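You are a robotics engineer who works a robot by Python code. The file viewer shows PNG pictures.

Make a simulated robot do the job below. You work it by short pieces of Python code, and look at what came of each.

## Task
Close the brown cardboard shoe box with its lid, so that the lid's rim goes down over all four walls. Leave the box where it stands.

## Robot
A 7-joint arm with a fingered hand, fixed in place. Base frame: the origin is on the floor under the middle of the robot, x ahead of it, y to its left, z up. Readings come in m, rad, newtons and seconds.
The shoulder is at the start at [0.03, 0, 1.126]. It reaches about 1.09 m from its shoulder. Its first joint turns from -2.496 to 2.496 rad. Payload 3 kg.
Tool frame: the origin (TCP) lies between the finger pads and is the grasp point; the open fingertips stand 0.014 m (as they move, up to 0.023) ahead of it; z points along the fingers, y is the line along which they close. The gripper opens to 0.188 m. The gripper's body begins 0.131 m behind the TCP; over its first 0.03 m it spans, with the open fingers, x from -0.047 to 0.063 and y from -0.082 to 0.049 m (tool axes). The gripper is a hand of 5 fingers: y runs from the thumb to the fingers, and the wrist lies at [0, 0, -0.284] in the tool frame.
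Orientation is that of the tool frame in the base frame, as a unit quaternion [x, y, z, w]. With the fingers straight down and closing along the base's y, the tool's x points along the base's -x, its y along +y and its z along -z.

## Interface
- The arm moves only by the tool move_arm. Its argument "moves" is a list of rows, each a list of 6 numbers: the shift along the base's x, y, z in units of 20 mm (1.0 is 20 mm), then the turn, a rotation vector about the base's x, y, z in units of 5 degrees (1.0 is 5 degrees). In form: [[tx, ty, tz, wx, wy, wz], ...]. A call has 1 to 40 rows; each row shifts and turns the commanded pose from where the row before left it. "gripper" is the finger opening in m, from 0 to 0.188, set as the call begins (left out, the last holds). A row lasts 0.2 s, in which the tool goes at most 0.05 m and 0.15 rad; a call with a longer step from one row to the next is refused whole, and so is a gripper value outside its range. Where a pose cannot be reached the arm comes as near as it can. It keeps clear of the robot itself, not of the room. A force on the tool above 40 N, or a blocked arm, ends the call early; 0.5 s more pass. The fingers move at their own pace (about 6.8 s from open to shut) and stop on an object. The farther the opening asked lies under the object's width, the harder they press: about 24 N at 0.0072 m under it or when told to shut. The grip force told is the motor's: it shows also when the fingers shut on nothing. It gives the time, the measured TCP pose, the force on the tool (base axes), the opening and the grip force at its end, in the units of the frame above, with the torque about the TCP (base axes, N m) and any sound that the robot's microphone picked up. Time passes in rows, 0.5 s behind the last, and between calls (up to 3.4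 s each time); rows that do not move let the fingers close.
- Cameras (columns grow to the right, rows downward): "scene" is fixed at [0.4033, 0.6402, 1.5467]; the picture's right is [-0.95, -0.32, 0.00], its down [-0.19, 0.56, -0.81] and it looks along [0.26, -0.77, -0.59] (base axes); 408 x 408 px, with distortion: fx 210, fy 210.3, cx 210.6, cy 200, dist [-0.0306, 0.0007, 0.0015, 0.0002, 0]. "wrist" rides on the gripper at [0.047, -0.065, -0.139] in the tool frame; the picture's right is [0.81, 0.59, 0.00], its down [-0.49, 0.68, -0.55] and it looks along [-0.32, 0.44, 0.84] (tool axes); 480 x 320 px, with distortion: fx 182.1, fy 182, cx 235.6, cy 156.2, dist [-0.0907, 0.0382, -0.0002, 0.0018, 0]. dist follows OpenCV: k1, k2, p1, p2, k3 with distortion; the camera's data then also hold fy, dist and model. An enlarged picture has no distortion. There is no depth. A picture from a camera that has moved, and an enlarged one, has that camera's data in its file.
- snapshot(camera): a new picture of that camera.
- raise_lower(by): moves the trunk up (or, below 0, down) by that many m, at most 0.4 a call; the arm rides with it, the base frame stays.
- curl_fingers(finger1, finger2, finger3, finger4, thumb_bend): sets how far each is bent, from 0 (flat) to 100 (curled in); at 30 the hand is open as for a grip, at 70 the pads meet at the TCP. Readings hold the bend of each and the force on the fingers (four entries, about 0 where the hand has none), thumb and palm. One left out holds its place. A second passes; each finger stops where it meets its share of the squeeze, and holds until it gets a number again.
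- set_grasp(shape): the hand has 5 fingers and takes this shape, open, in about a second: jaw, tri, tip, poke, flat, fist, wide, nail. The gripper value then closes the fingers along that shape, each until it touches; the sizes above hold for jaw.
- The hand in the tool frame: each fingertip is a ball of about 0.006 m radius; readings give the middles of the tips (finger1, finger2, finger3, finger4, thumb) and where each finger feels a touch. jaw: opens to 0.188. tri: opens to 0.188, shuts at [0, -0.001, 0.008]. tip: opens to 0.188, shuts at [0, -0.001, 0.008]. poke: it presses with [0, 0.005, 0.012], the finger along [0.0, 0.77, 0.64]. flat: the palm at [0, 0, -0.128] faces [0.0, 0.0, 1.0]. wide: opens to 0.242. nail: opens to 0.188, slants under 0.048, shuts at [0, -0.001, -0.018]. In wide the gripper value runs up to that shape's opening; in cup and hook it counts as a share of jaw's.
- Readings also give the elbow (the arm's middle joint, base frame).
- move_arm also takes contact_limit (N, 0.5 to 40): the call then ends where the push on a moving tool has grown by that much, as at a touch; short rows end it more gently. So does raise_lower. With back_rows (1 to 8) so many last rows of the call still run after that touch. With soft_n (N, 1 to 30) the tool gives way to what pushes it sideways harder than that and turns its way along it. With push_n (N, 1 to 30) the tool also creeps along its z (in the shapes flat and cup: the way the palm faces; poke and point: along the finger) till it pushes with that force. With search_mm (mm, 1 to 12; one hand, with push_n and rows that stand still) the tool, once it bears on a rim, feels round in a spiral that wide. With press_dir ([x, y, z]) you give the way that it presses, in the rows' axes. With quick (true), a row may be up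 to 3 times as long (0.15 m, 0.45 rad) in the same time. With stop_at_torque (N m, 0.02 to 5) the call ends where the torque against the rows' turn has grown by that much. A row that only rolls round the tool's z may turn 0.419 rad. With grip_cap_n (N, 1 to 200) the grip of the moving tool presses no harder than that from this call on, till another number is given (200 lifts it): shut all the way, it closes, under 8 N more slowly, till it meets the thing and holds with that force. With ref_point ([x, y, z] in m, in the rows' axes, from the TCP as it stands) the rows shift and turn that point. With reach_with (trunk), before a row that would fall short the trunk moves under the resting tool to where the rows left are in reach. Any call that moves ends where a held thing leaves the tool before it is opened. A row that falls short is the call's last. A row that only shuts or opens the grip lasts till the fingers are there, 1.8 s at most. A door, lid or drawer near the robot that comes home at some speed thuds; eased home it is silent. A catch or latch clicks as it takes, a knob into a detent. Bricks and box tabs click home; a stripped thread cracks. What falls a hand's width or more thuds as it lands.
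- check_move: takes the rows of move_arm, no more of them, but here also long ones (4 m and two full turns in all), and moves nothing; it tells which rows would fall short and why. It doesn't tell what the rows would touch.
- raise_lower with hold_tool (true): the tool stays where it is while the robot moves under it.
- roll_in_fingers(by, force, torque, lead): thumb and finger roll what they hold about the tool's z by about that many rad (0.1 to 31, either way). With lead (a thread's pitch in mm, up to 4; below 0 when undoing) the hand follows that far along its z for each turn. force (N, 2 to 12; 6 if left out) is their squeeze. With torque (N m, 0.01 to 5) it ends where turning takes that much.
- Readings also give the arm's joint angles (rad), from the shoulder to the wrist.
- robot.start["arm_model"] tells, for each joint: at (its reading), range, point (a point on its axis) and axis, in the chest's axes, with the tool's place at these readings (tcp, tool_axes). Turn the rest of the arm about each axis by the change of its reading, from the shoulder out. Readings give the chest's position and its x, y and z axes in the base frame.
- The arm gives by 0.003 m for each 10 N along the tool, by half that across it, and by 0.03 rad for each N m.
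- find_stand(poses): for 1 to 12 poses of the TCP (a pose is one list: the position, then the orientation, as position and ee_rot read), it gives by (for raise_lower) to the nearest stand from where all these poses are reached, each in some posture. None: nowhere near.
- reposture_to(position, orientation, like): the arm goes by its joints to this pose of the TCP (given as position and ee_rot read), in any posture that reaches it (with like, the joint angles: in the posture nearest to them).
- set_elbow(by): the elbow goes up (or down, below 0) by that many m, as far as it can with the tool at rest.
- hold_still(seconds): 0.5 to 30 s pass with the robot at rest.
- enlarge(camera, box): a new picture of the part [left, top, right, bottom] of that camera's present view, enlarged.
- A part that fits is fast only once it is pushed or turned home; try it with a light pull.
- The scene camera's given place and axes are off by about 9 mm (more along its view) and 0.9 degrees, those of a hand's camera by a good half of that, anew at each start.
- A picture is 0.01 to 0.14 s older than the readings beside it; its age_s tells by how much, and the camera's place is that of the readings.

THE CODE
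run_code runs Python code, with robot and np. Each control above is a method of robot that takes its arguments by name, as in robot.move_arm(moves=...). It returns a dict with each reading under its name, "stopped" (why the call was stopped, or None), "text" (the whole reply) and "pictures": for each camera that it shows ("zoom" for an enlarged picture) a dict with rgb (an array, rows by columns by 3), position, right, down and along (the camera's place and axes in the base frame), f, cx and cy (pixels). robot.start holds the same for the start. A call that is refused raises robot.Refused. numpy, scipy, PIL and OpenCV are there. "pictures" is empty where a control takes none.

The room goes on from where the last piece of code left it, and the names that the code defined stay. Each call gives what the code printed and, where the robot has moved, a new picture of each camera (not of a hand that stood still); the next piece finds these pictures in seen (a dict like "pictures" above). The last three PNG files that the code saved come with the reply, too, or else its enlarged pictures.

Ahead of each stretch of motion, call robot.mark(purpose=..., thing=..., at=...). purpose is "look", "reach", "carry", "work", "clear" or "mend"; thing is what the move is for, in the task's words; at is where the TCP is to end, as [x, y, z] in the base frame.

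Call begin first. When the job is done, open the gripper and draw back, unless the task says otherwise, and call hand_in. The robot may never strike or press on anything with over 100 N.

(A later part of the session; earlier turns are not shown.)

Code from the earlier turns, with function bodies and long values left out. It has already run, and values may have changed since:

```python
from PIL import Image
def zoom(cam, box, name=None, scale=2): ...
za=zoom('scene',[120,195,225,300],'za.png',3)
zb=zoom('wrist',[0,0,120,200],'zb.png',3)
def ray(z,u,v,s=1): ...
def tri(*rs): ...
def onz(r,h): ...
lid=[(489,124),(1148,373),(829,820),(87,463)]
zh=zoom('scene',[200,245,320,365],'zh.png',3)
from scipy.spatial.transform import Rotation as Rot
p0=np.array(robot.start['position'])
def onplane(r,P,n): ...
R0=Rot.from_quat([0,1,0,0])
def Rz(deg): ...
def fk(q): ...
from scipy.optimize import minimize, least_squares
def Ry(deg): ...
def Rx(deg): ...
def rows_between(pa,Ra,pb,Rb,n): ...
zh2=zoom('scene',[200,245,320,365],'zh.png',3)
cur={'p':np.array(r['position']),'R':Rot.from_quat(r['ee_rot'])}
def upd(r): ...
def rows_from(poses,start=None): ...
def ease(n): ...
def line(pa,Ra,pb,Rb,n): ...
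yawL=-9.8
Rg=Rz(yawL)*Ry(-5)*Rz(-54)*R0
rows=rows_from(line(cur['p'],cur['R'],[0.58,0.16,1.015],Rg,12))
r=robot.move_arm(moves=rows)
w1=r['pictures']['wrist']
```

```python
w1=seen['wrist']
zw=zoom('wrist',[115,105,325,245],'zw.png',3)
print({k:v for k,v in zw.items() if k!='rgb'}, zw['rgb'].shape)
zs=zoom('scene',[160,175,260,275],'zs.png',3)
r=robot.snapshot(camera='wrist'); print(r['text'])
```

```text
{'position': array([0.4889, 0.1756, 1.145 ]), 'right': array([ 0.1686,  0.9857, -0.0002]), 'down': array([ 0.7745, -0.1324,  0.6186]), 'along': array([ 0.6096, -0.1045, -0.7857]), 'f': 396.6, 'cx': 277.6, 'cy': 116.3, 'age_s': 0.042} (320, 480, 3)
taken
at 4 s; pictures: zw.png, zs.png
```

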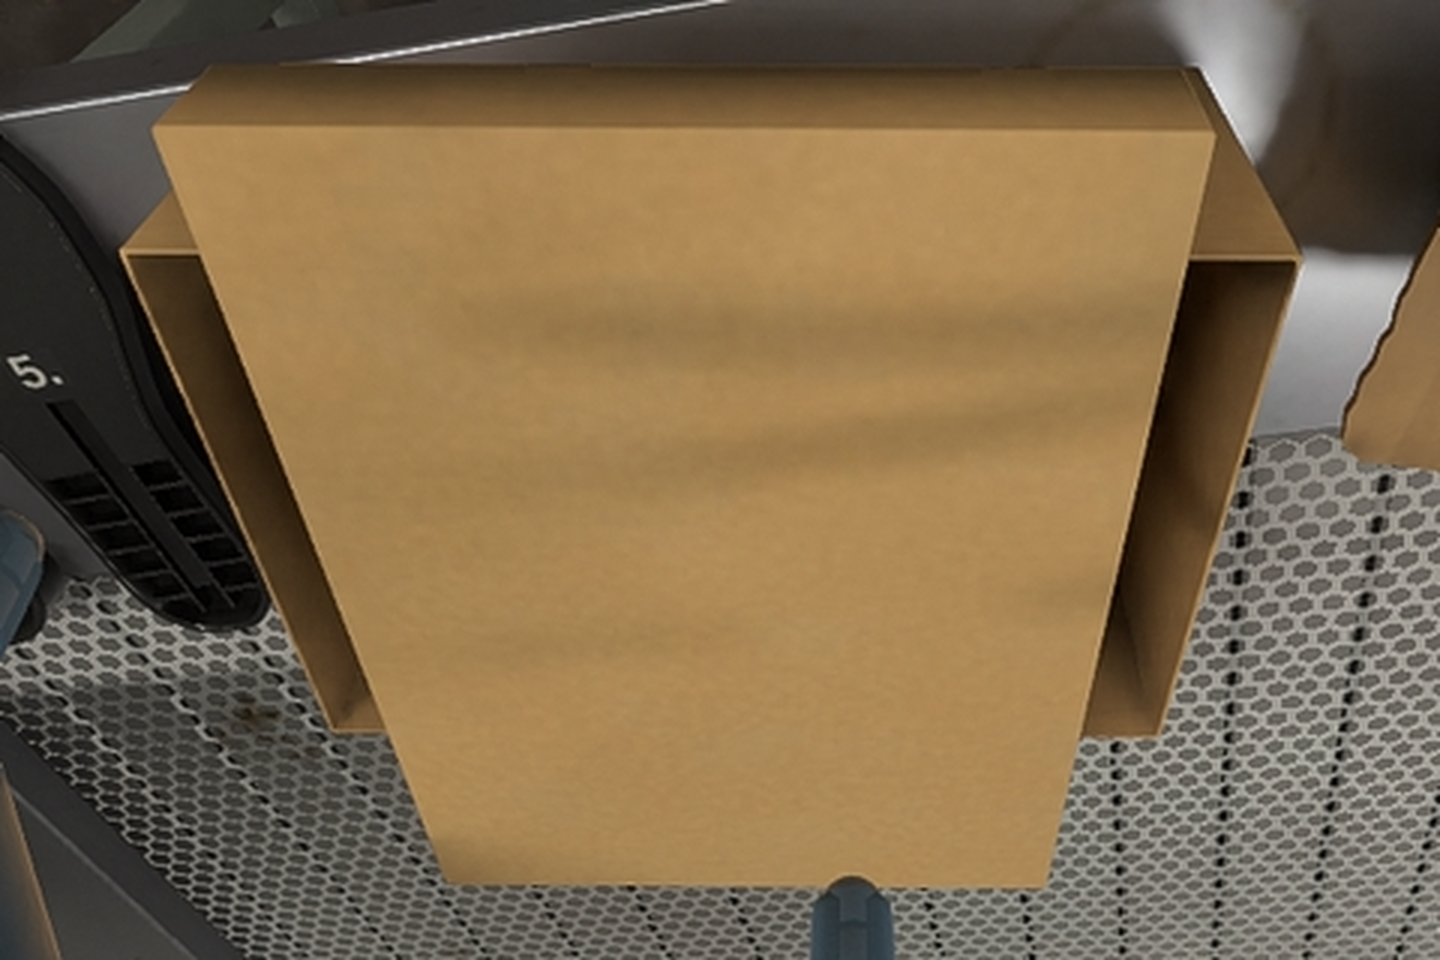

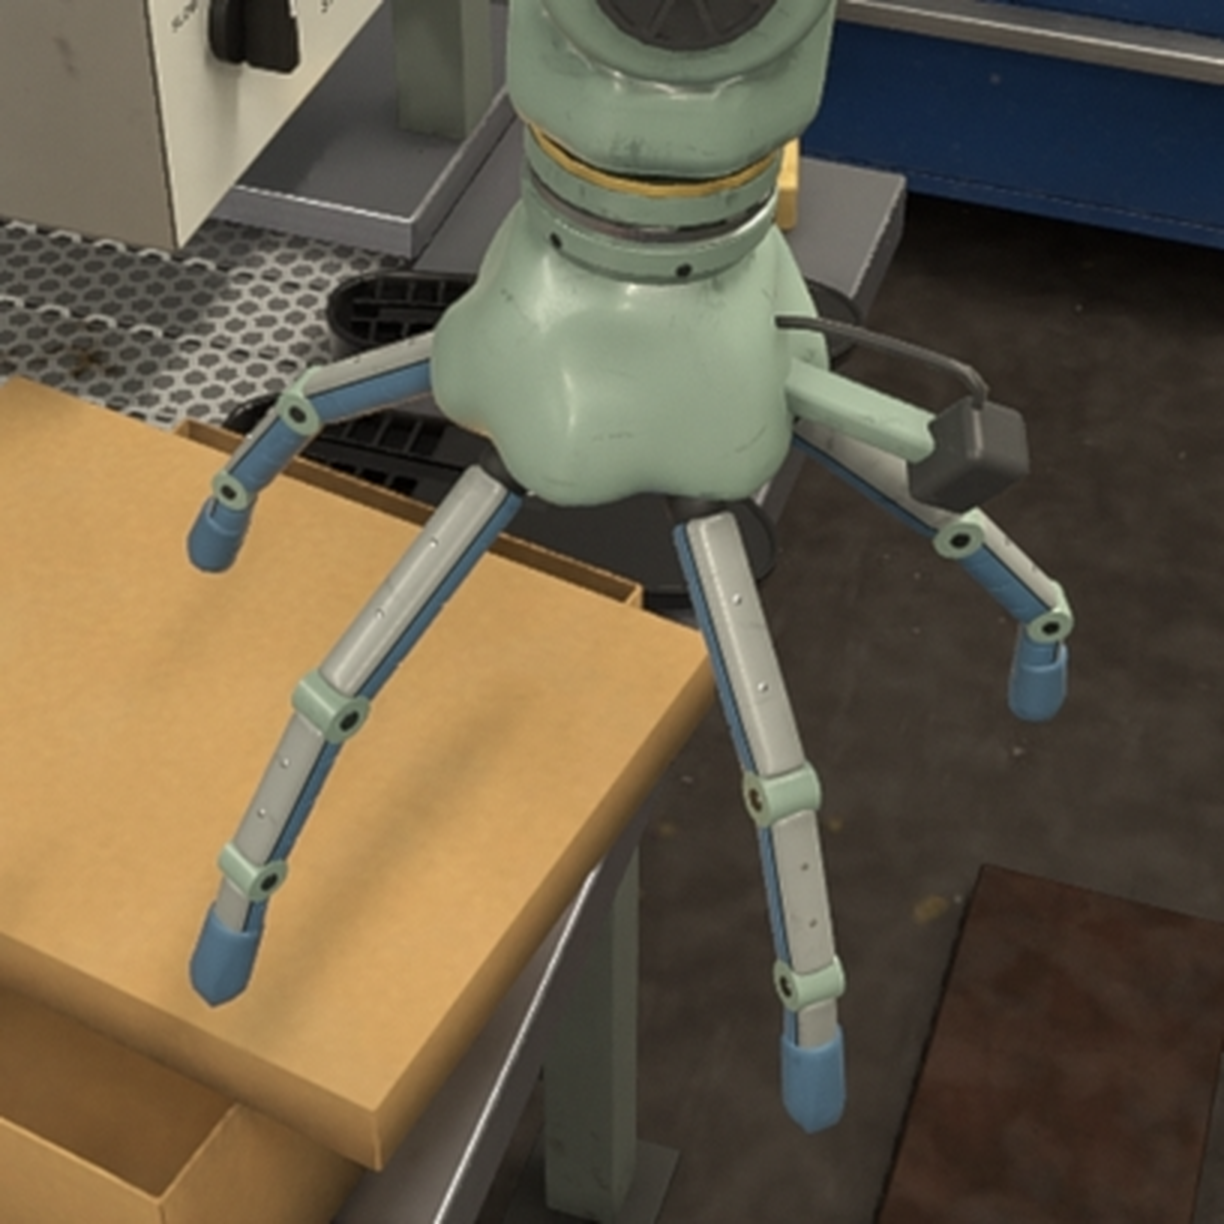

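```python
def camfix(z,e):
    M=np.array([z['right'],z['down'],z['along']],float).T
    U,_,Vt=np.linalg.svd(M); M=U@Vt
    return np.array(z['position'])+M@e[:3], M@Rot.from_rotvec(e[3:]).as_matrix()
def proj(z,e,X,s=3):
    p,M=camfix(z,e); c=(np.atleast_2d(X)-p)@M
    x=c[:,0]/c[:,2]; y=c[:,1]/c[:,2]
    if 'dist' in z:
        k1,k2,p1,p2,k3=z['dist']; r2=x*x+y*y; k=1+k1*r2+k2*r2**2
        x,y=x*k+2*p1*x*y+p2*(r2+2*x*x), y*k+p1*(r2+2*y*y)+2*p2*x*y
    uv=np.c_[z['f']*x+z['cx'],z.get('fy',z['f'])*y+z['cy']]
    return (uv+0.5)*s-0.5
SG=np.array([[1,-1],[-1,-1],[-1,1],[1,1]])
def rect(cx,cy,yaw,a,b,h):
    P=np.c_[SG*[a/2,b/2],np.zeros(4)]
    return Rz(yaw).apply(P)+[cx,cy,h]
tipsW=np.array(cur['r']['fingertips']); tipsJ=np.array(robot.start['fingertips'])
p1,R1=cur['p'].copy(),cur['R']
def model(x):
    lx,ly,lyaw,LL,LW,lz,rim,bx,by,byaw,BW,BL,tz,dz=x[12:26]
    return rect(lx,ly,lyaw,LL,LW,lz),rect(lx,ly,lyaw,LL,LW,lz-rim),rect(bx,by,byaw,BW,BL,lz-rim),rect(bx,by,byaw,BW,BL,tz)
def resid(x):
    es,ew=x[:6],x[6:12]; dz=x[25]
    LT,LB,BT,BB=model(x); out=[]
    def add(z,e,X,uv,sig,s=3): out.append(((proj(z,e,X,s)-np.array(uv))/sig).ravel())
    add(za,es,LT,lid,1.5); add(za,es,BT,[(648,166),(1078,324),(625,907),(127,652)],2)
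    add(za,es,LB[1:],[(1146,425),(829,876),(103,523)],3); add(za,es,BB[2:],[(655,1098),(197,847)],4)
    add(zw,ew,LT,[(445,883),(152,126),(1216,131),(1047,888)],1.5)
    add(zw,ew,BT,[(332,732),(119,250),(1301,257),(1161,737)],1.5)
    add(zw,ew,LB[1:3],[(210,65),(1183,69)],2)
    add(zb,ew,[LT[2],BT[3]],[(351,607),(113,891)],3)
    add(zs,es,p1+R1.apply(tipsW[[0,1,2,4]]+[0,0,dz]),[(812,1103),(218,977),(211,550),(1036,698)],5)
    add(zh,es,p0+R0.apply(tipsJ[:4]+[0,0,dz]),[(943,664),(750,1128),(212,925),(199,433)],6)
    add(zh2,es,p0+R0.apply(tipsW[[0,2,3]]+[0,0,dz]),[(1075,634),(116,977),(117,339)],6)
    add(zw,ew,p1+R1.apply(tipsW[[2]]+[0,0,dz]),[(852,912)],6)
    out+= [es[:3]/[0.005,0.005,0.008],es[3:]/0.009,ew[:3]/0.003,ew[3:]/0.005,[dz/0.003]]
    return np.concatenate(out)
x0=np.r_[np.zeros(12),0.753,0.087,-9.8,0.313,0.223,0.923,0.028,0.752,0.089,-9.8,0.21,0.3,0.785,0]
sol=least_squares(resid,x0,x_scale='jac'); X=sol.x
sd=np.sqrt(np.diag(np.linalg.inv(sol.jac.T@sol.jac)))
print(X[:6],X[6:12]); 
for n,v,s in zip('lx,ly,lyaw,LL,LW,lz,rim,bx,by,byaw,BW,BL,tz,dz'.split(','),X[12:],sd[12:]): print(n,round(v,4),round(s,4))
print(np.round(sol.fun,1))
```

```text
[-0.0058 -0.0047  0.0115 -0.0106  0.0023 -0.0041] [-0.0047  0.0025  0.0037 -0.0002 -0.0003 -0.0047]
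lx 0.7503 0.0012
ly 0.0945 0.001
lyaw -9.7231 0.1215
LL 0.3045 0.0011
LW 0.2174 0.0007
lz 0.9252 0.0023
rim 0.0292 0.0004
bx 0.7503 0.0012
by 0.0947 0.001
byaw -9.6959 0.133
BW 0.2049 0.0009
BL 0.2947 0.0009
tz 0.7885 0.003
dz -0.0022 0.002
[-1.1  0.6  1.1  0.1 -1.9 -1.   0.2  0.9  0.3 -0.6 -0.3 -0.2 -0.4 -0.3
  0.7 -0.2  0.5  1.7  0.7  0.3  1.2 -0.3  0.6  0.3 -0.5 -0.2  0.7  0.7
 -0.9  0.1  0.   0.3 -0.8 -0.6 -0.3  0.5  0.4  0.4  0.8 -0.6 -0.7 -0.2
  0.  -0.2  0.3  0.2  1.1 -0.6  0.3 -0.1 -0.4 -1.3  0.1 -0.8  0.  -0.1
 -1.2  0.1 -0.3  1.   0.8  0.2  0.4  0.3  0.5  0.2  0.3  0.1  0.2 -0.1
  0.2  0.  -1.1 -0.7 -1.2 -0.9  1.4 -1.2  0.3 -0.5 -1.6  0.8  1.2 -0.
 -0.1 -0.9 -0.7]
at 4 s; pictures: none, as the robot has not moved
```

```python
yawL=X[14]; L0=np.array([X[12],X[13],X[17]])
u=Rz(yawL).apply([1,0,0]); v=Rz(yawL).apply([0,1,0]); ez=np.array([0,0,1.])
Rg=Rz(yawL)*Ry(-5)*Rz(-54)*R0
pg=L0-0.0645*u-0.019*ez
robot.mark(purpose='reach',thing='lid of the shoe box',at=[float(a) for a in pg])
r=robot.curl_fingers(finger2=7,finger3=0,finger4=7); upd(r); print(r['bend'],r['fingertips'])
ph=pg+0.042*ez-0.004*u
def bez(pa,pc,pb,n): return [(1-s)**2*pa+2*s*(1-s)*pc+s*s*pb for s in ease(n)]
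poses=[(p,Rg) for p in bez(cur['p'],ph+0.04*ez-0.015*u,ph,8)]
rows=rows_from(poses)
c=robot.check_move(moves=rows+rows_between(ph,Rg,pg,Rg,1)); print(c['text'])
if 'every row is in reach' in c['text']:
    r=robot.move_arm(moves=rows); upd(r); print(ph, Rg.as_quat()); print(r['text'])
```

```text
[11.0, 7.0, 0.0, 7.0, 0.0] [[0.122, -0.0393, -0.0099], [0.0779, 0.1085, -0.0097], [-0.0838, 0.1157, -0.0172], [-0.1272, -0.0411, -0.0098], [0.0002, -0.1267, -0.0125]]
every row is in reach
fingertips at the last pose, as now bent (base frame): [[0.597, 0.199, 0.907], [0.749, 0.225, 0.92], [0.827, 0.083, 0.935], [0.705, -0.025, 0.92], [0.573, 0.052, 0.91]]
[0.6828 0.1061 0.9482] [0.5274 0.8485 0.0164 0.0404]
time: 7.0
position: [0.6838, 0.1075, 0.95]
ee_rot: [0.53, 0.847, 0.013, 0.039]
contact_force: [-0.9, -0.4, -0.5]
ft_torque: [0.01, -0.03, -0.02]
opening: 0.1351
finger_force: 0.1
shape: fingers
bend: [11.0, 7.0, 0.0, 7.0, 0.0]
finger forces: [0.1, 0.0, 0.0, 0.0, 0.1, 0.0]
fingertips: [[0.122, -0.0393, -0.0099], [0.0779, 0.1085, -0.0097], [-0.0838, 0.1157, -0.0172], [-0.1272, -0.0411, -0.0098], [0.0002, -0.1267, -0.0125]]
joint angles: [-0.152, 0.489, -0.021, 0.04, -0.03, 0.48, -0.257]
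elbow: [0.4628, 0.0808, 1.3209]
joints allow a turn about the tool's z of: [3.316, -2.793]
trunk travel left (down, up): [-0.234, 0.256]
chest position: [-0.0004, -0.0011, 1.2117]
chest axes: [[1.0, 0.0, 0.0], [0.0, 1.0, 0.0], [0.0, 0.0, 1.0]]
at 7 s; pictures: scene, wrist
```

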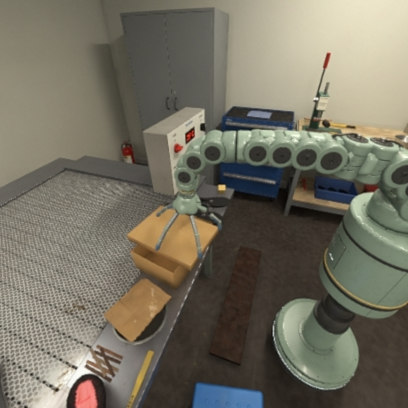

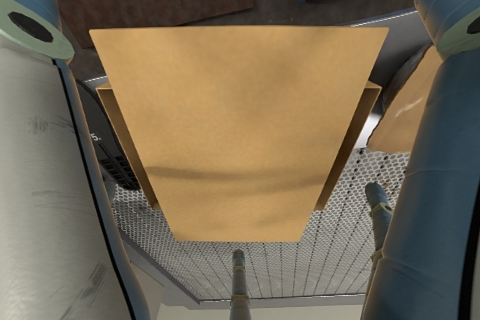

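```python
w2=seen['wrist']
zw2=zoom('wrist',[70,15,410,250],'zw.png',3)
print({k:v for k,v in zw2.items() if k!='rgb'}, zw2['rgb'].shape)
zs2=zoom('scene',[120,185,230,295],'zs.png',3)
p2,R2=cur['p'].copy(),cur['R']; tips2=np.array(cur['r']['fingertips'])
LT,LB,BT,BB=model(X)
print(proj(zw2,X[6:12],LT),proj(zw2,X[6:12],BT)); print(proj(zs2,X[:6],p2+R2.apply(tips2)))
```

```text
{'position': array([0.5948, 0.1246, 1.0807]), 'right': array([ 0.1756,  0.9844, -0.004 ]), 'down': array([ 0.7792, -0.1366,  0.6118]), 'along': array([ 0.6017, -0.1105, -0.791 ]), 'f': 234.6, 'cx': 235.4, 'cy': 191.6, 'age_s': 0.048} (320, 480, 3)
[[ 468.664   911.1442]
 [ 104.2402   47.6522]
 [1347.094    42.561 ]
 [ 963.0768  913.7684]] [[ 373.9528  786.0039]
 [ 135.8529  292.7449]
 [1310.2024  290.4945]
 [1060.7376  788.519 ]]
[[ 888.272   793.8117]
 [ 415.9897  706.9361]
 [ 424.7256  341.3841]
 [ 838.8394  266.0628]
 [1101.7766  489.7167]]
at 7 s; pictures: zw.png, zs.png
```

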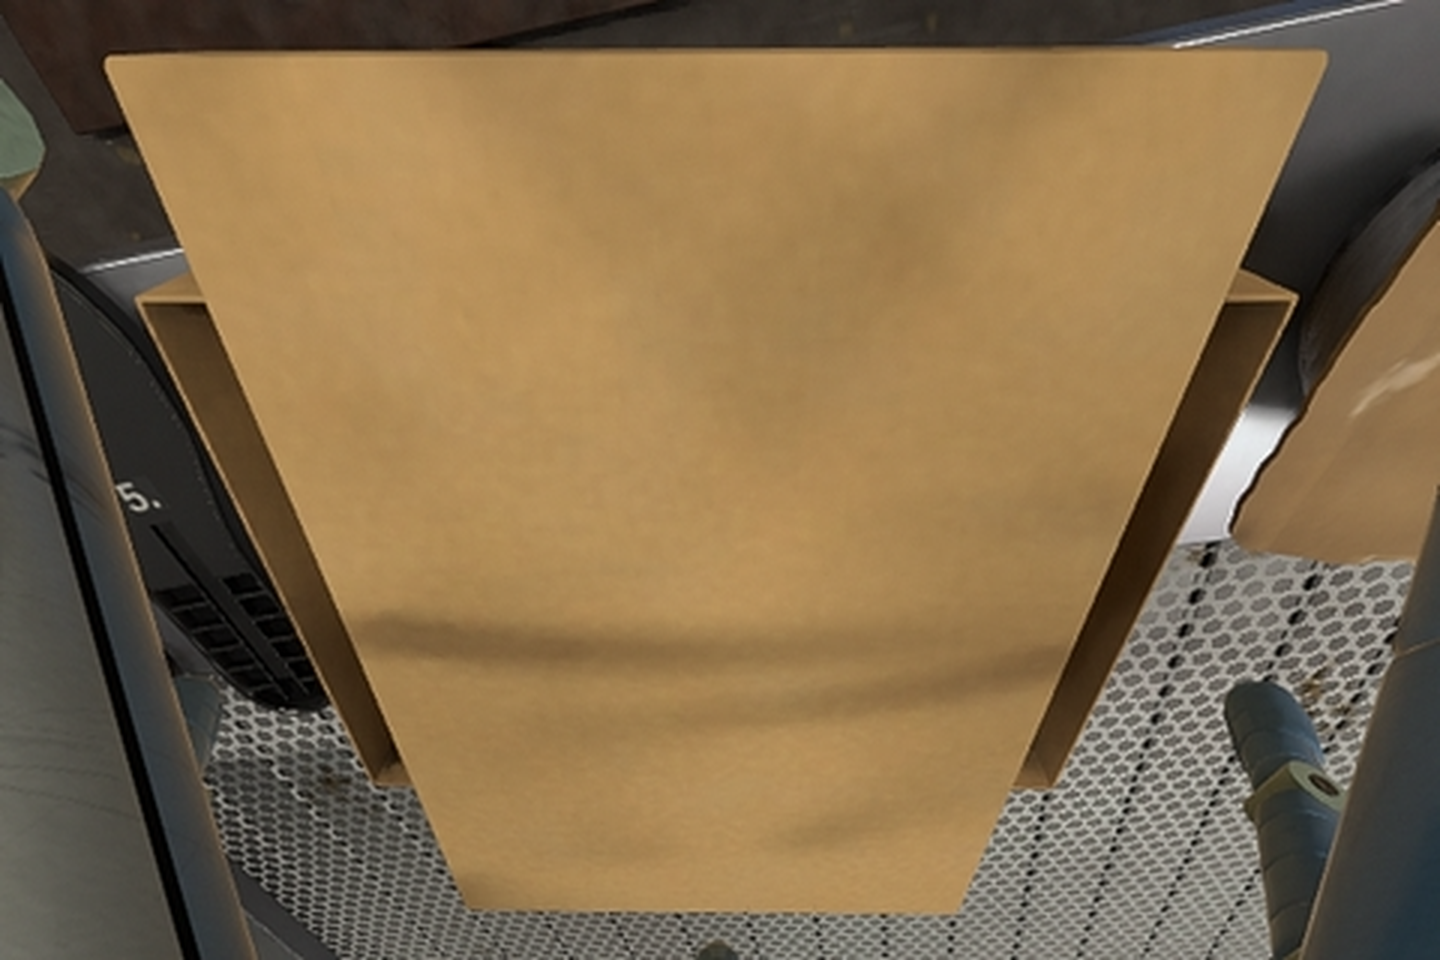

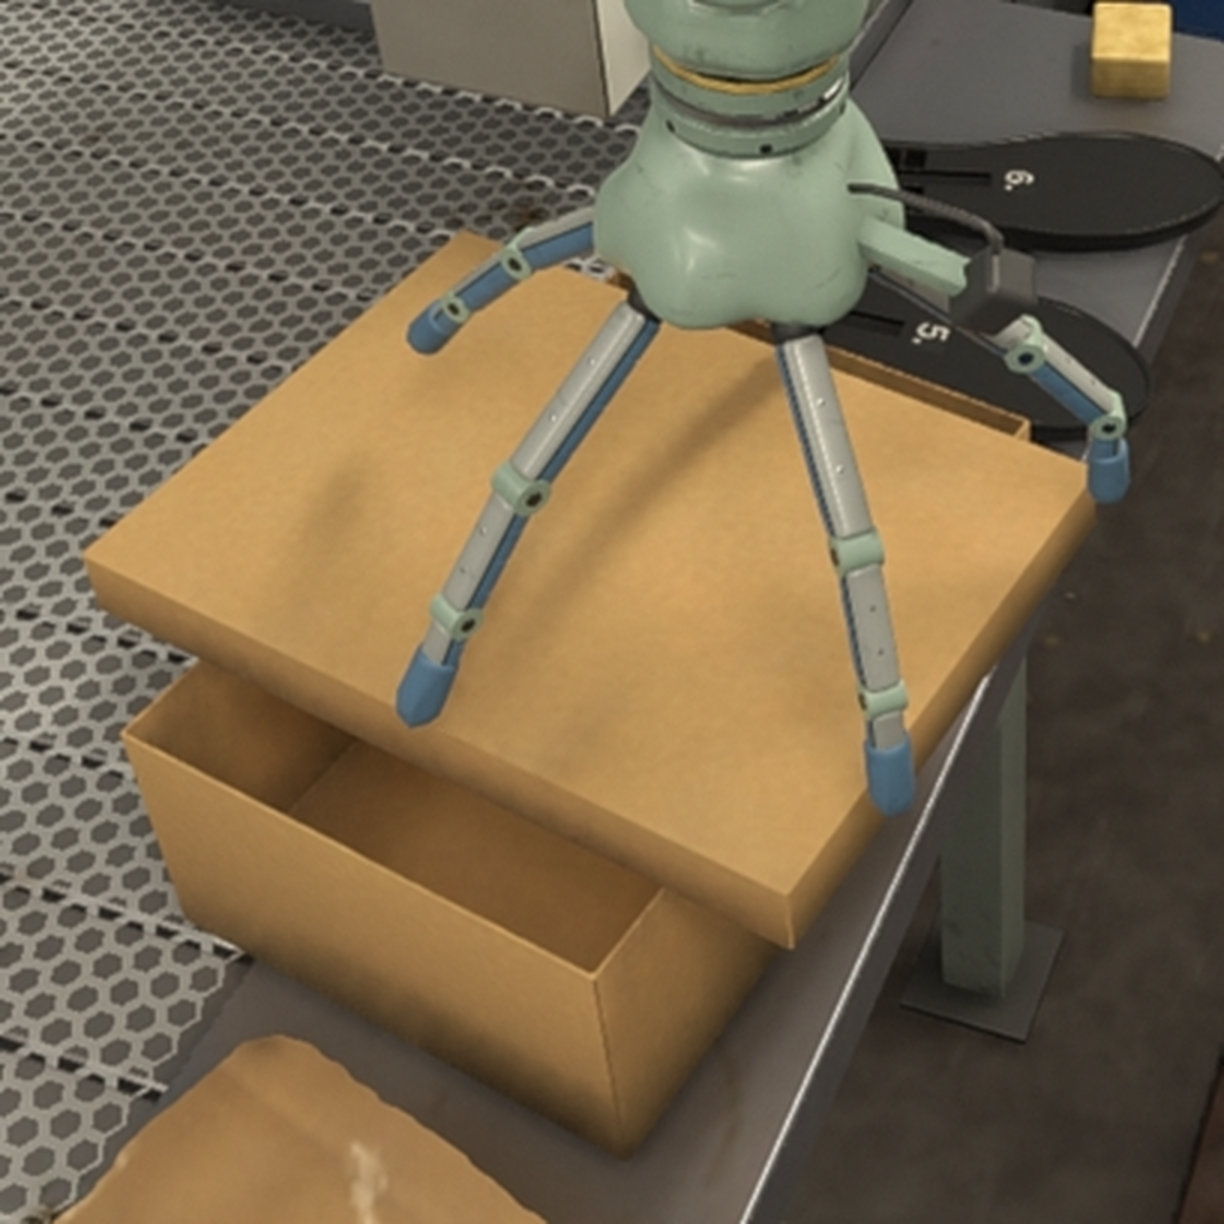

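```python
def resid2(x):
    es,ew=x[:6],x[6:12]; dz=x[25]; d0,d1,d2=x[26:32],x[32:38],x[38:44]
    LT,LB,BT,BB=model(x); out=[]
    def add(z,e,X,uv,sig,s=3): out.append(((proj(z,e,X,s)-np.array(uv))/sig).ravel())
    add(za,es,LT,lid,1.5); add(za,es,BT,[(648,166),(1078,324),(625,907),(127,652)],2)
    add(za,es,LB[1:],[(1146,425),(829,876),(103,523)],3); add(za,es,BB[2:],[(655,1098),(197,847)],4)
    add(zw,ew+d1,LT,[(445,883),(152,126),(1216,131),(1047,888)],1.5)
    add(zw,ew+d1,BT,[(332,732),(119,250),(1301,257),(1161,737)],1.5)
    add(zw,ew+d1,LB[1:3],[(210,65),(1183,69)],2)
    add(zw2,ew+d2,LT,[(468,910),(102,57),(1331,53),(960,913)],1.5)
    add(zw2,ew+d2,BT,[(372,785),(134,296),(1300,296),(1056,788)],1.5)
    add(zb,ew+d0,[LT[2],BT[3]],[(351,607),(113,891)],3)
    add(zs,es,p1+R1.apply(tipsW[[0,1,2,4]]+[0,0,dz]),[(812,1103),(218,977),(211,550),(1036,698)],5)
    add(zs2,es,p2+R2.apply(tips2[[0,1,2,4]]+[0,0,dz]),[(891,790),(420,703),(426,336),(1108,485)],4)
    add(zh,es,p0+R0.apply(tipsJ[:4]+[0,0,dz]),[(943,664),(750,1128),(212,925),(199,433)],6)
    add(zh2,es,p0+R0.apply(tipsW[[0,2,3]]+[0,0,dz]),[(1075,634),(116,977),(117,339)],6)
    add(zw,ew,p1+R1.apply(tipsW[[2]]+[0,0,dz]),[(852,912)],6)
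    add(zw2,ew,p2+R2.apply(tips2[[1]]+[0,0,dz]),[(1260,712)],6)
    out+= [es[:3]/[0.005,0.005,0.008],es[3:]/0.009,ew[:3]/0.003,ew[3:]/0.005,[dz/0.003]]
    for d in (d0,d1,d2): out+=[d[:3]/0.0008,d[3:]/0.002]
    return np.concatenate(out)
sol=least_squares(resid2,np.r_[X[:26],np.zeros(18)],x_scale='jac'); X=sol.x
sd=np.sqrt(np.diag(np.linalg.inv(sol.jac.T@sol.jac)))
print(X[:6],X[6:12],X[26:]); 
for n,vv,s in zip('lx,ly,lyaw,LL,LW,lz,rim,bx,by,byaw,BW,BL,tz,dz'.split(','),X[12:],sd[12:]): print(n,round(vv,4),round(s,4))
print(np.round(sol.fun,1))
```

```text
[-0.0059 -0.005   0.0104 -0.0104  0.0019 -0.0048] [-0.005   0.0021  0.0039  0.0001 -0.0009 -0.0049] [ 0.0003 -0.0003  0.0002  0.0004  0.0007  0.0006 -0.0005  0.0006  0.0003
  0.0003 -0.0007 -0.001   0.0004  0.0001 -0.0004 -0.001   0.0007 -0.0005]
lx 0.752 0.0009
ly 0.0929 0.0009
lyaw -9.666 0.1138
LL 0.306 0.0009
LW 0.2187 0.0006
lz 0.9235 0.0022
rim 0.0293 0.0004
bx 0.7518 0.0009
by 0.093 0.0009
byaw -9.6649 0.1221
BW 0.2058 0.0007
BL 0.2964 0.0008
tz 0.7864 0.0029
dz -0.0024 0.002
[-0.9  0.4  1.4 -0.1 -1.9 -0.8 -0.1  1.   0.6 -0.8  0.1 -0.3 -0.5 -0.2
  0.7 -0.2  0.6  1.6  0.7  0.4  1.  -0.3  0.6  0.4 -0.6 -0.3  0.8  0.3
 -0.8  0.1 -0.4  0.4 -0.4 -0.5 -0.3 -0.1  0.6  0.1  0.7 -0.4 -0.5 -0.
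  0.1 -0.   0.1  0.4 -1.   0.1  0.5  0.3  0.4 -0.6 -0.8 -0.1 -0.1  0.4
  0.2  0.6 -0.1 -0.6 -0.1  0.2  0.6 -0.6 -0.1  0.2 -0.2 -1.3  0.5 -0.8
  0.4 -0.  -1.1  0.3 -0.3 -0.  -0.7 -0.1  0.1  0.4 -1.1  0.3 -0.4  1.
  0.6  0.   0.4  0.1  0.6  0.1  0.1  0.1  0.3 -0.4  0.3 -0.  -0.7 -0.1
 -0.4 -0.4 -1.2 -1.   1.3 -1.2  0.2 -0.5 -1.7  0.7  1.3  0.  -0.2 -1.
 -0.8  0.4 -0.4  0.3  0.2  0.3  0.3 -0.6  0.8  0.3  0.2 -0.3 -0.5  0.5
  0.1 -0.5 -0.5  0.4 -0.3]
at 7 s; pictures: none, as the robot has not moved
```

```python
yawL=X[14]; L0=np.array([X[12],X[13],X[17]]); LL,LW,RIM=X[15],X[16],X[18]
u=Rz(yawL).apply([1,0,0]); v=Rz(yawL).apply([0,1,0])
Rg=Rz(yawL)*Ry(-5)*Rz(-54)*R0
pg=L0-0.0655*u-0.0195*ez
def show(r,keys=('stopped','position','ee_rot','contact_force','ft_torque','bend','finger forces','fingertips')):
    for k in keys: print(k,r.get(k))
def tips_lid(r):
    T=np.array(r['position'])+Rot.from_quat(r['ee_rot']).apply(np.array(r['fingertips']))-L0
    return np.c_[T@u,T@v,T[:,2]]
robot.mark(purpose='reach',thing='lid of the shoe box',at=[float(a) for a in pg])
r=robot.move_arm(moves=rows_from(line(cur['p'],cur['R'],pg,Rg,6)),contact_limit=4,grip_cap_n=14); upd(r)
print(pg,Rg.as_quat()); show(r); print(tips_lid(r))
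if r['stopped'] is None and max(r['finger forces'])<0.6:
    r=robot.curl_fingers(finger1=17,finger2=20,finger4=20,thumb_bend=8); upd(r); print(r['text']); print(tips_lid(r))
zs3=zoom('scene',[120,185,230,295],'zs.png',3)
```

```text
[0.6874 0.1039 0.904 ] [0.5269 0.8488 0.0165 0.0404]
stopped None
position [0.6884, 0.1057, 0.9029]
ee_rot [0.526, 0.849, 0.016, 0.042]
contact_force [-0.4, 0.2, 0.3]
ft_torque [-0.02, 0.01, 0.02]
bend [11.0, 7.0, 0.0, 7.0, 0.0]
finger forces [0.0, 0.0, 0.0, 0.1, 0.1, 0.0]
fingertips [[0.122, -0.0393, -0.0099], [0.0779, 0.1085, -0.0097], [-0.0838, 0.1157, -0.0172], [-0.1272, -0.0411, -0.0098], [0.0002, -0.1267, -0.0125]]
[[-0.1689  0.0774 -0.0202]
 [-0.0241  0.1288 -0.0074]
 [ 0.0759  0.0025  0.0094]
 [-0.0241 -0.125  -0.0068]
 [-0.168  -0.0725 -0.0172]]
time: 10.5
position: [0.6872, 0.1047, 0.9027]
ee_rot: [0.526, 0.849, 0.019, 0.04]
contact_force: [-0.6, 0.7, 1.8]
mean force: [-0.15, -0.31, 1.16]
ft_torque: [-0.02, -0.05, -0.02]
opening: 0.1324
finger_force: 4.1
shape: fingers
bend: [17.0, 13.0, 0.0, 14.0, 6.0]
finger forces: [0.2, 4.0, 0.0, 4.6, 0.1, 0.0]
fingertips: [[0.1141, -0.0367, -0.0018], [0.0733, 0.1009, -0.0053], [-0.0838, 0.1157, -0.0172], [-0.1193, -0.039, -0.0045], [-0.0002, -0.13, -0.0091]]
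touch: [-, [0.0678, 0.0947, -0.0139], -, [-0.1108, -0.0349, -0.0147], -]
joint angles: [-0.141, 0.517, -0.021, 0.042, -0.024, 0.447, -0.274]
elbow: [0.4737, 0.0726, 1.2884]
trunk travel left (down, up): [-0.234, 0.256]
chest position: [-0.0005, -0.0012, 1.2117]
chest axes: [[1.0, 0.0, 0.0001], [0.0, 1.0, 0.0001], [-0.0001, -0.0001, 1.0]]
[[-0.1625  0.0713 -0.0272]
 [-0.0281  0.1194 -0.0115]
 [ 0.075   0.0011  0.009 ]
 [-0.0276 -0.1186 -0.0135]
 [-0.1711 -0.076  -0.0214]]
at 10 s; pictures: scene, wrist, zs.png
```

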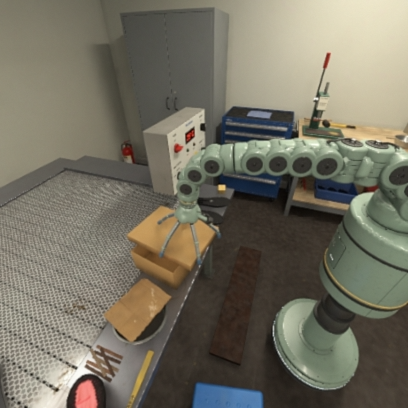

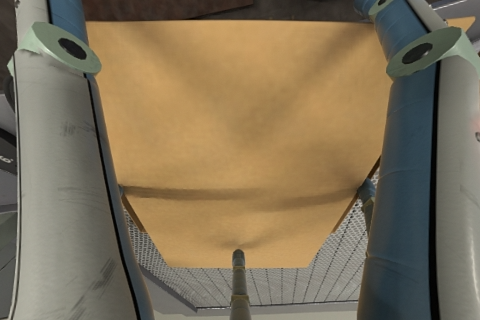

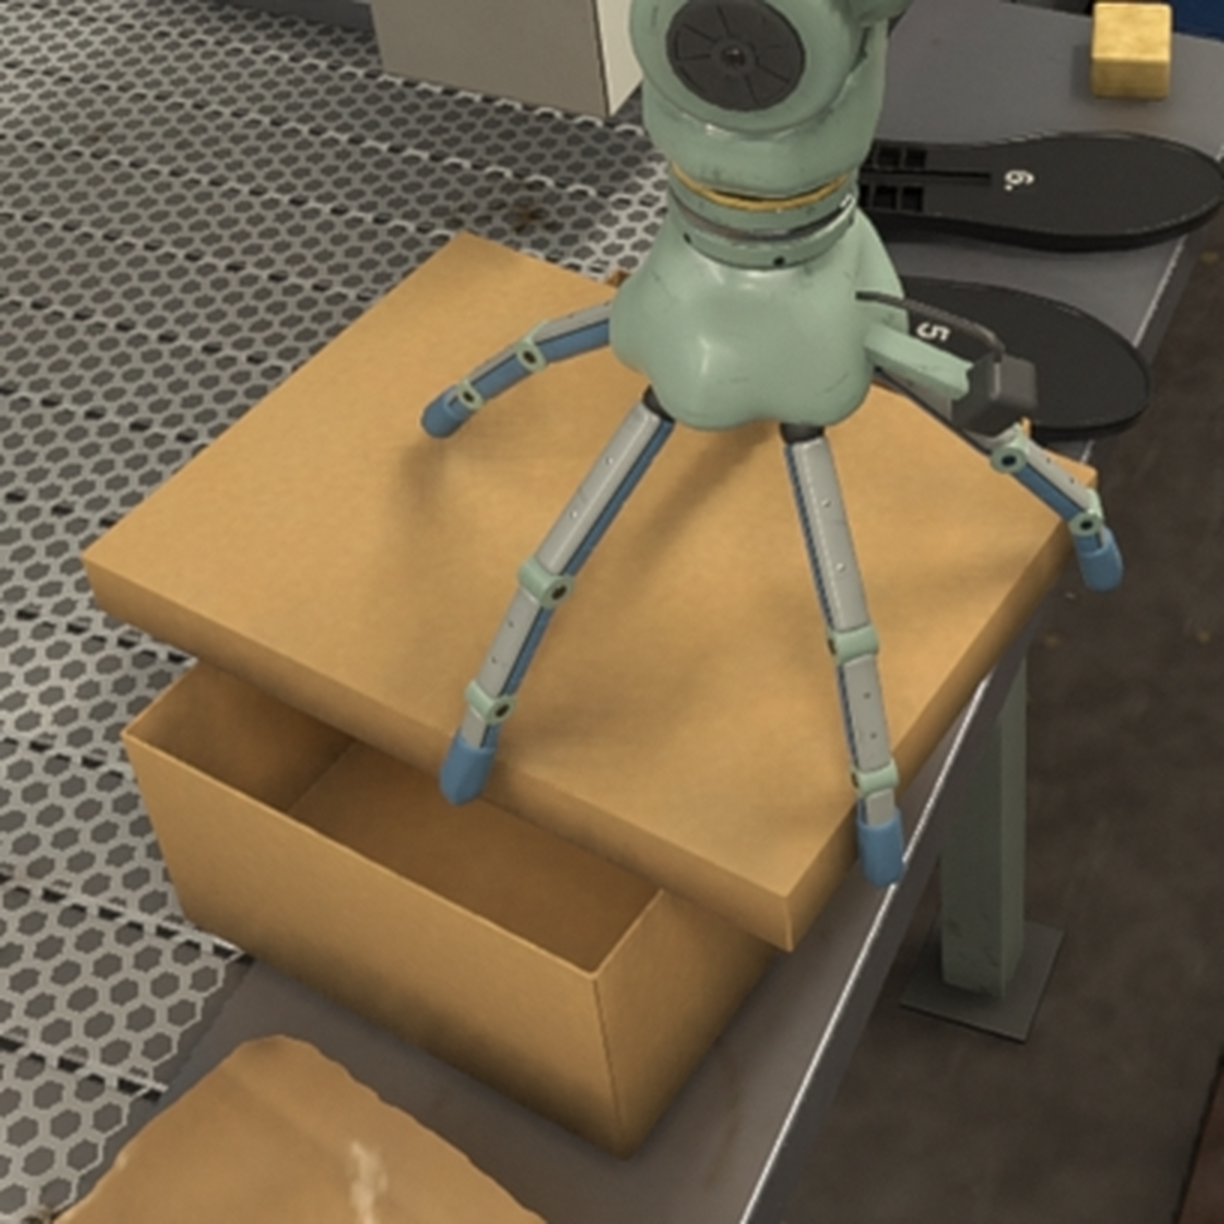

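```python
r=robot.curl_fingers(finger1=19,thumb_bend=16); upd(r); print(r['text']); print(tips_lid(r))
```

```text
time: 11.4
position: [0.6877, 0.1042, 0.902]
ee_rot: [0.526, 0.849, 0.019, 0.04]
contact_force: [-0.4, 0.1, 2.7]
mean force: [0.12, 0.05, 2.38]
ft_torque: [-0.02, 0.0, 0.06]
opening: 0.1244
finger_force: 5.6
shape: fingers
bend: [20.0, 14.0, 0.0, 13.0, 8.0]
finger forces: [3.6, 3.2, 0.1, 4.7, 0.0, 0.0]
fingertips: [[0.1103, -0.0361, 0.0009], [0.0733, 0.1009, -0.0053], [-0.0838, 0.1157, -0.0172], [-0.1193, -0.039, -0.0045], [0.0002, -0.1208, -0.0037]]
touch: [[0.1013, -0.0297, -0.0242], [0.0684, 0.0948, -0.014], -, [-0.1111, -0.0348, -0.0151], -]
joint angles: [-0.141, 0.515, -0.021, 0.045, -0.024, 0.445, -0.274]
elbow: [0.4693, 0.0746, 1.2889]
trunk travel left (down, up): [-0.234, 0.256]
chest position: [-0.0006, -0.0011, 1.2117]
chest axes: [[1.0, 0.0, 0.0002], [0.0, 1.0, 0.0], [-0.0002, 0.0, 1.0]]
[[-0.159   0.0682 -0.0304]
 [-0.0276  0.119  -0.0122]
 [ 0.0755  0.0007  0.0083]
 [-0.027  -0.1191 -0.0142]
 [-0.1629 -0.0707 -0.0268]]
at 11 s; pictures: scene, wrist
```

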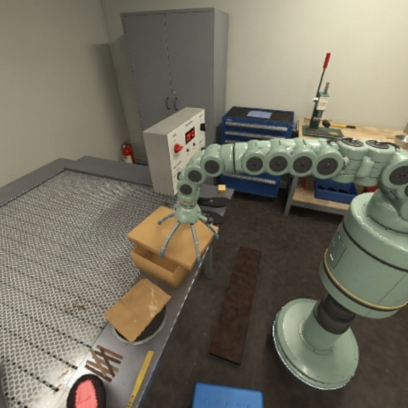

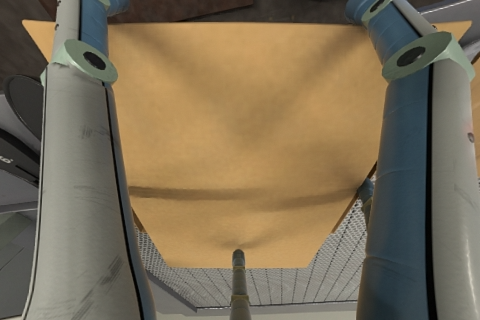

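```python
r=robot.curl_fingers(finger1=18.3,thumb_bend=18.5); upd(r); print(r['text']); print(tips_lid(r))
zw3=zoom('wrist',[0,0,480,320],'zw.png',3); p3,R3=cur['p'].copy(),cur['R']; r3=r
zs3=zoom('scene',[120,185,230,295],'zs.png',3)
```

```text
time: 12.3
position: [0.6872, 0.1045, 0.9027]
ee_rot: [0.526, 0.849, 0.02, 0.042]
contact_force: [1.3, -0.1, 3.3]
mean force: [0.42, -0.03, 2.57]
ft_torque: [-0.07, -0.04, 0.01]
opening: 0.1259
finger_force: 4.8
shape: fingers
bend: [17.0, 13.0, 0.0, 14.0, 11.0]
finger forces: [0.1, 4.2, 0.0, 4.4, 0.0, 0.1]
fingertips: [[0.1143, -0.0372, -0.0013], [0.0733, 0.1009, -0.0053], [-0.0838, 0.1157, -0.0172], [-0.1193, -0.039, -0.0045], [0.0, -0.1197, -0.0022]]
touch: [-, [0.068, 0.0957, -0.014], -, [-0.1109, -0.0349, -0.0149], -]
joint angles: [-0.143, 0.513, -0.021, 0.045, -0.026, 0.443, -0.272]
elbow: [0.4693, 0.0746, 1.2889]
trunk travel left (down, up): [-0.234, 0.256]
chest position: [-0.0005, -0.0011, 1.2117]
chest axes: [[1.0, 0.0, 0.0001], [0.0, 1.0, 0.0], [-0.0001, 0.0, 1.0]]
[[-0.1629  0.071  -0.0282]
 [-0.0282  0.1192 -0.0113]
 [ 0.0749  0.0009  0.0096]
 [-0.0276 -0.1188 -0.0134]
 [-0.1623 -0.07   -0.028 ]]
at 12 s; pictures: scene, wrist, zw.png, zs.png
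```

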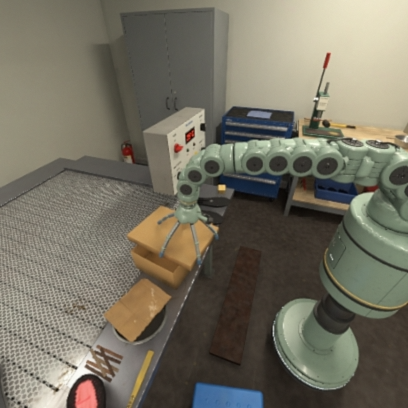

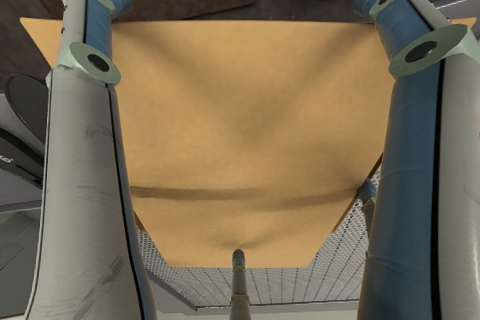

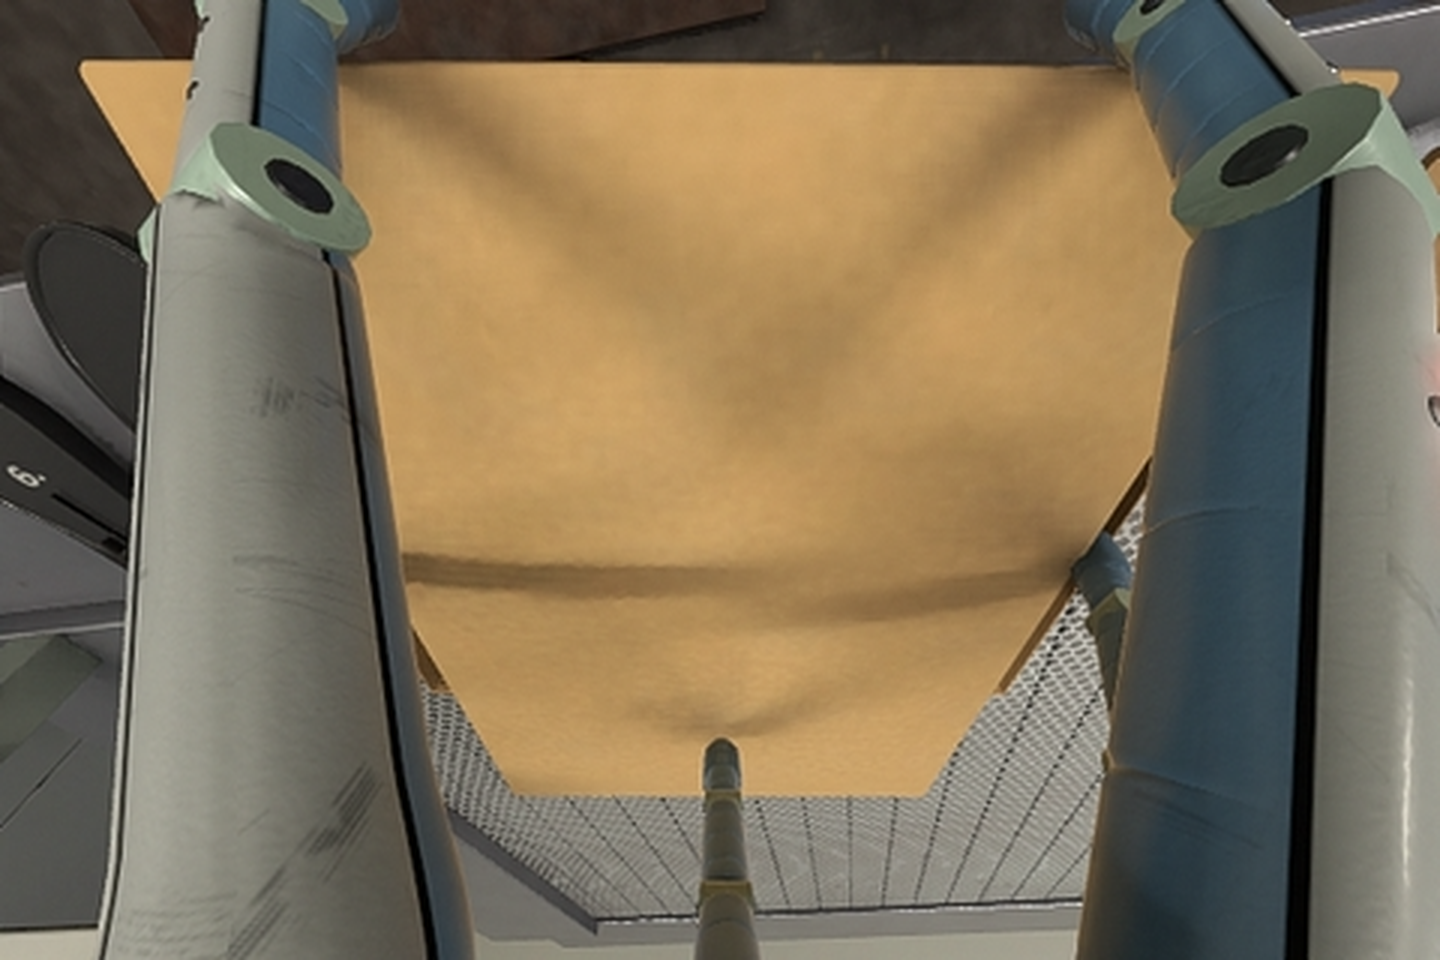

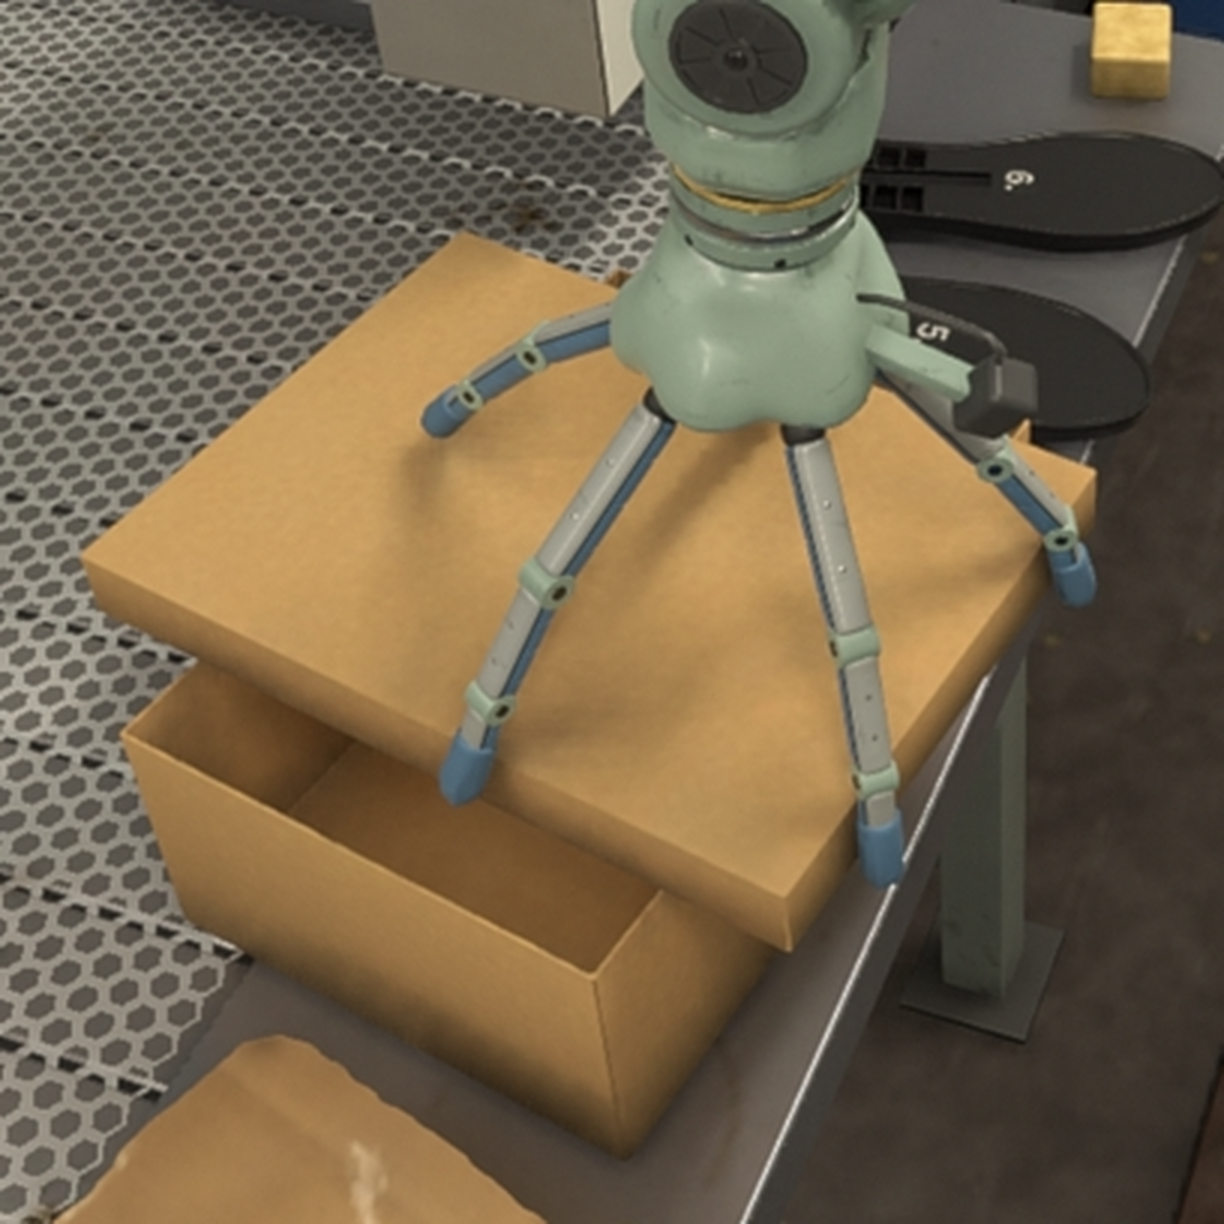

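```python
robot.mark(purpose='carry',thing='lid of the shoe box',at=[0.73,0.03,0.90])
r=robot.move_arm(moves=rows_from(line(cur['p'],cur['R'],cur['p']+0.03*ez,cur['R'],6)),grip_cap_n=24); upd(r); print(r['text']); print(tips_lid(r))
zw4=zoom('wrist',[0,0,480,320],'zw.png',3); p4,R4=cur['p'].copy(),cur['R']; r4=r
zs4=zoom('scene',[120,185,230,295],'zs.png',3)
```

```text
time: 14.0
position: [0.6882, 0.1051, 0.931]
ee_rot: [0.527, 0.849, 0.019, 0.04]
contact_force: [-1.1, 0.9, -0.4]
ft_torque: [-0.02, -0.02, 0.02]
opening: 0.1247
finger_force: 4.1
shape: fingers
bend: [18.0, 14.0, 0.0, 14.0, 9.0]
finger forces: [0.4, 4.1, 0.0, 4.2, 0.1, 0.0]
fingertips: [[0.1127, -0.0371, -0.0007], [0.0733, 0.1013, -0.0042], [-0.0838, 0.1157, -0.0172], [-0.118, -0.0388, -0.003], [0.0, -0.1184, -0.0008]]
touch: [[0.1029, -0.0299, -0.024], [0.0672, 0.0962, -0.0118], -, [-0.1095, -0.0348, -0.0133], -]
joint angles: [-0.14, 0.497, -0.021, 0.045, -0.021, 0.463, -0.276]
elbow: [0.4644, 0.0719, 1.3116]
joints allow a turn about the tool's z of: [3.316, -2.793]
trunk travel left (down, up): [-0.234, 0.256]
chest position: [-0.0003, -0.0011, 1.2117]
chest axes: [[1.0, 0.0, -0.0001], [0.0, 1.0, 0.0], [0.0001, 0.0, 1.0]]
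[[-0.1609  0.0707  0.    ]
 [-0.0266  0.1201  0.0157]
 [ 0.0759  0.0014  0.0373]
 [-0.0273 -0.117   0.0133]
 [-0.1604 -0.0683 -0.0005]]
at 14 s; pictures: scene, wrist, zw.png, zs.png
```

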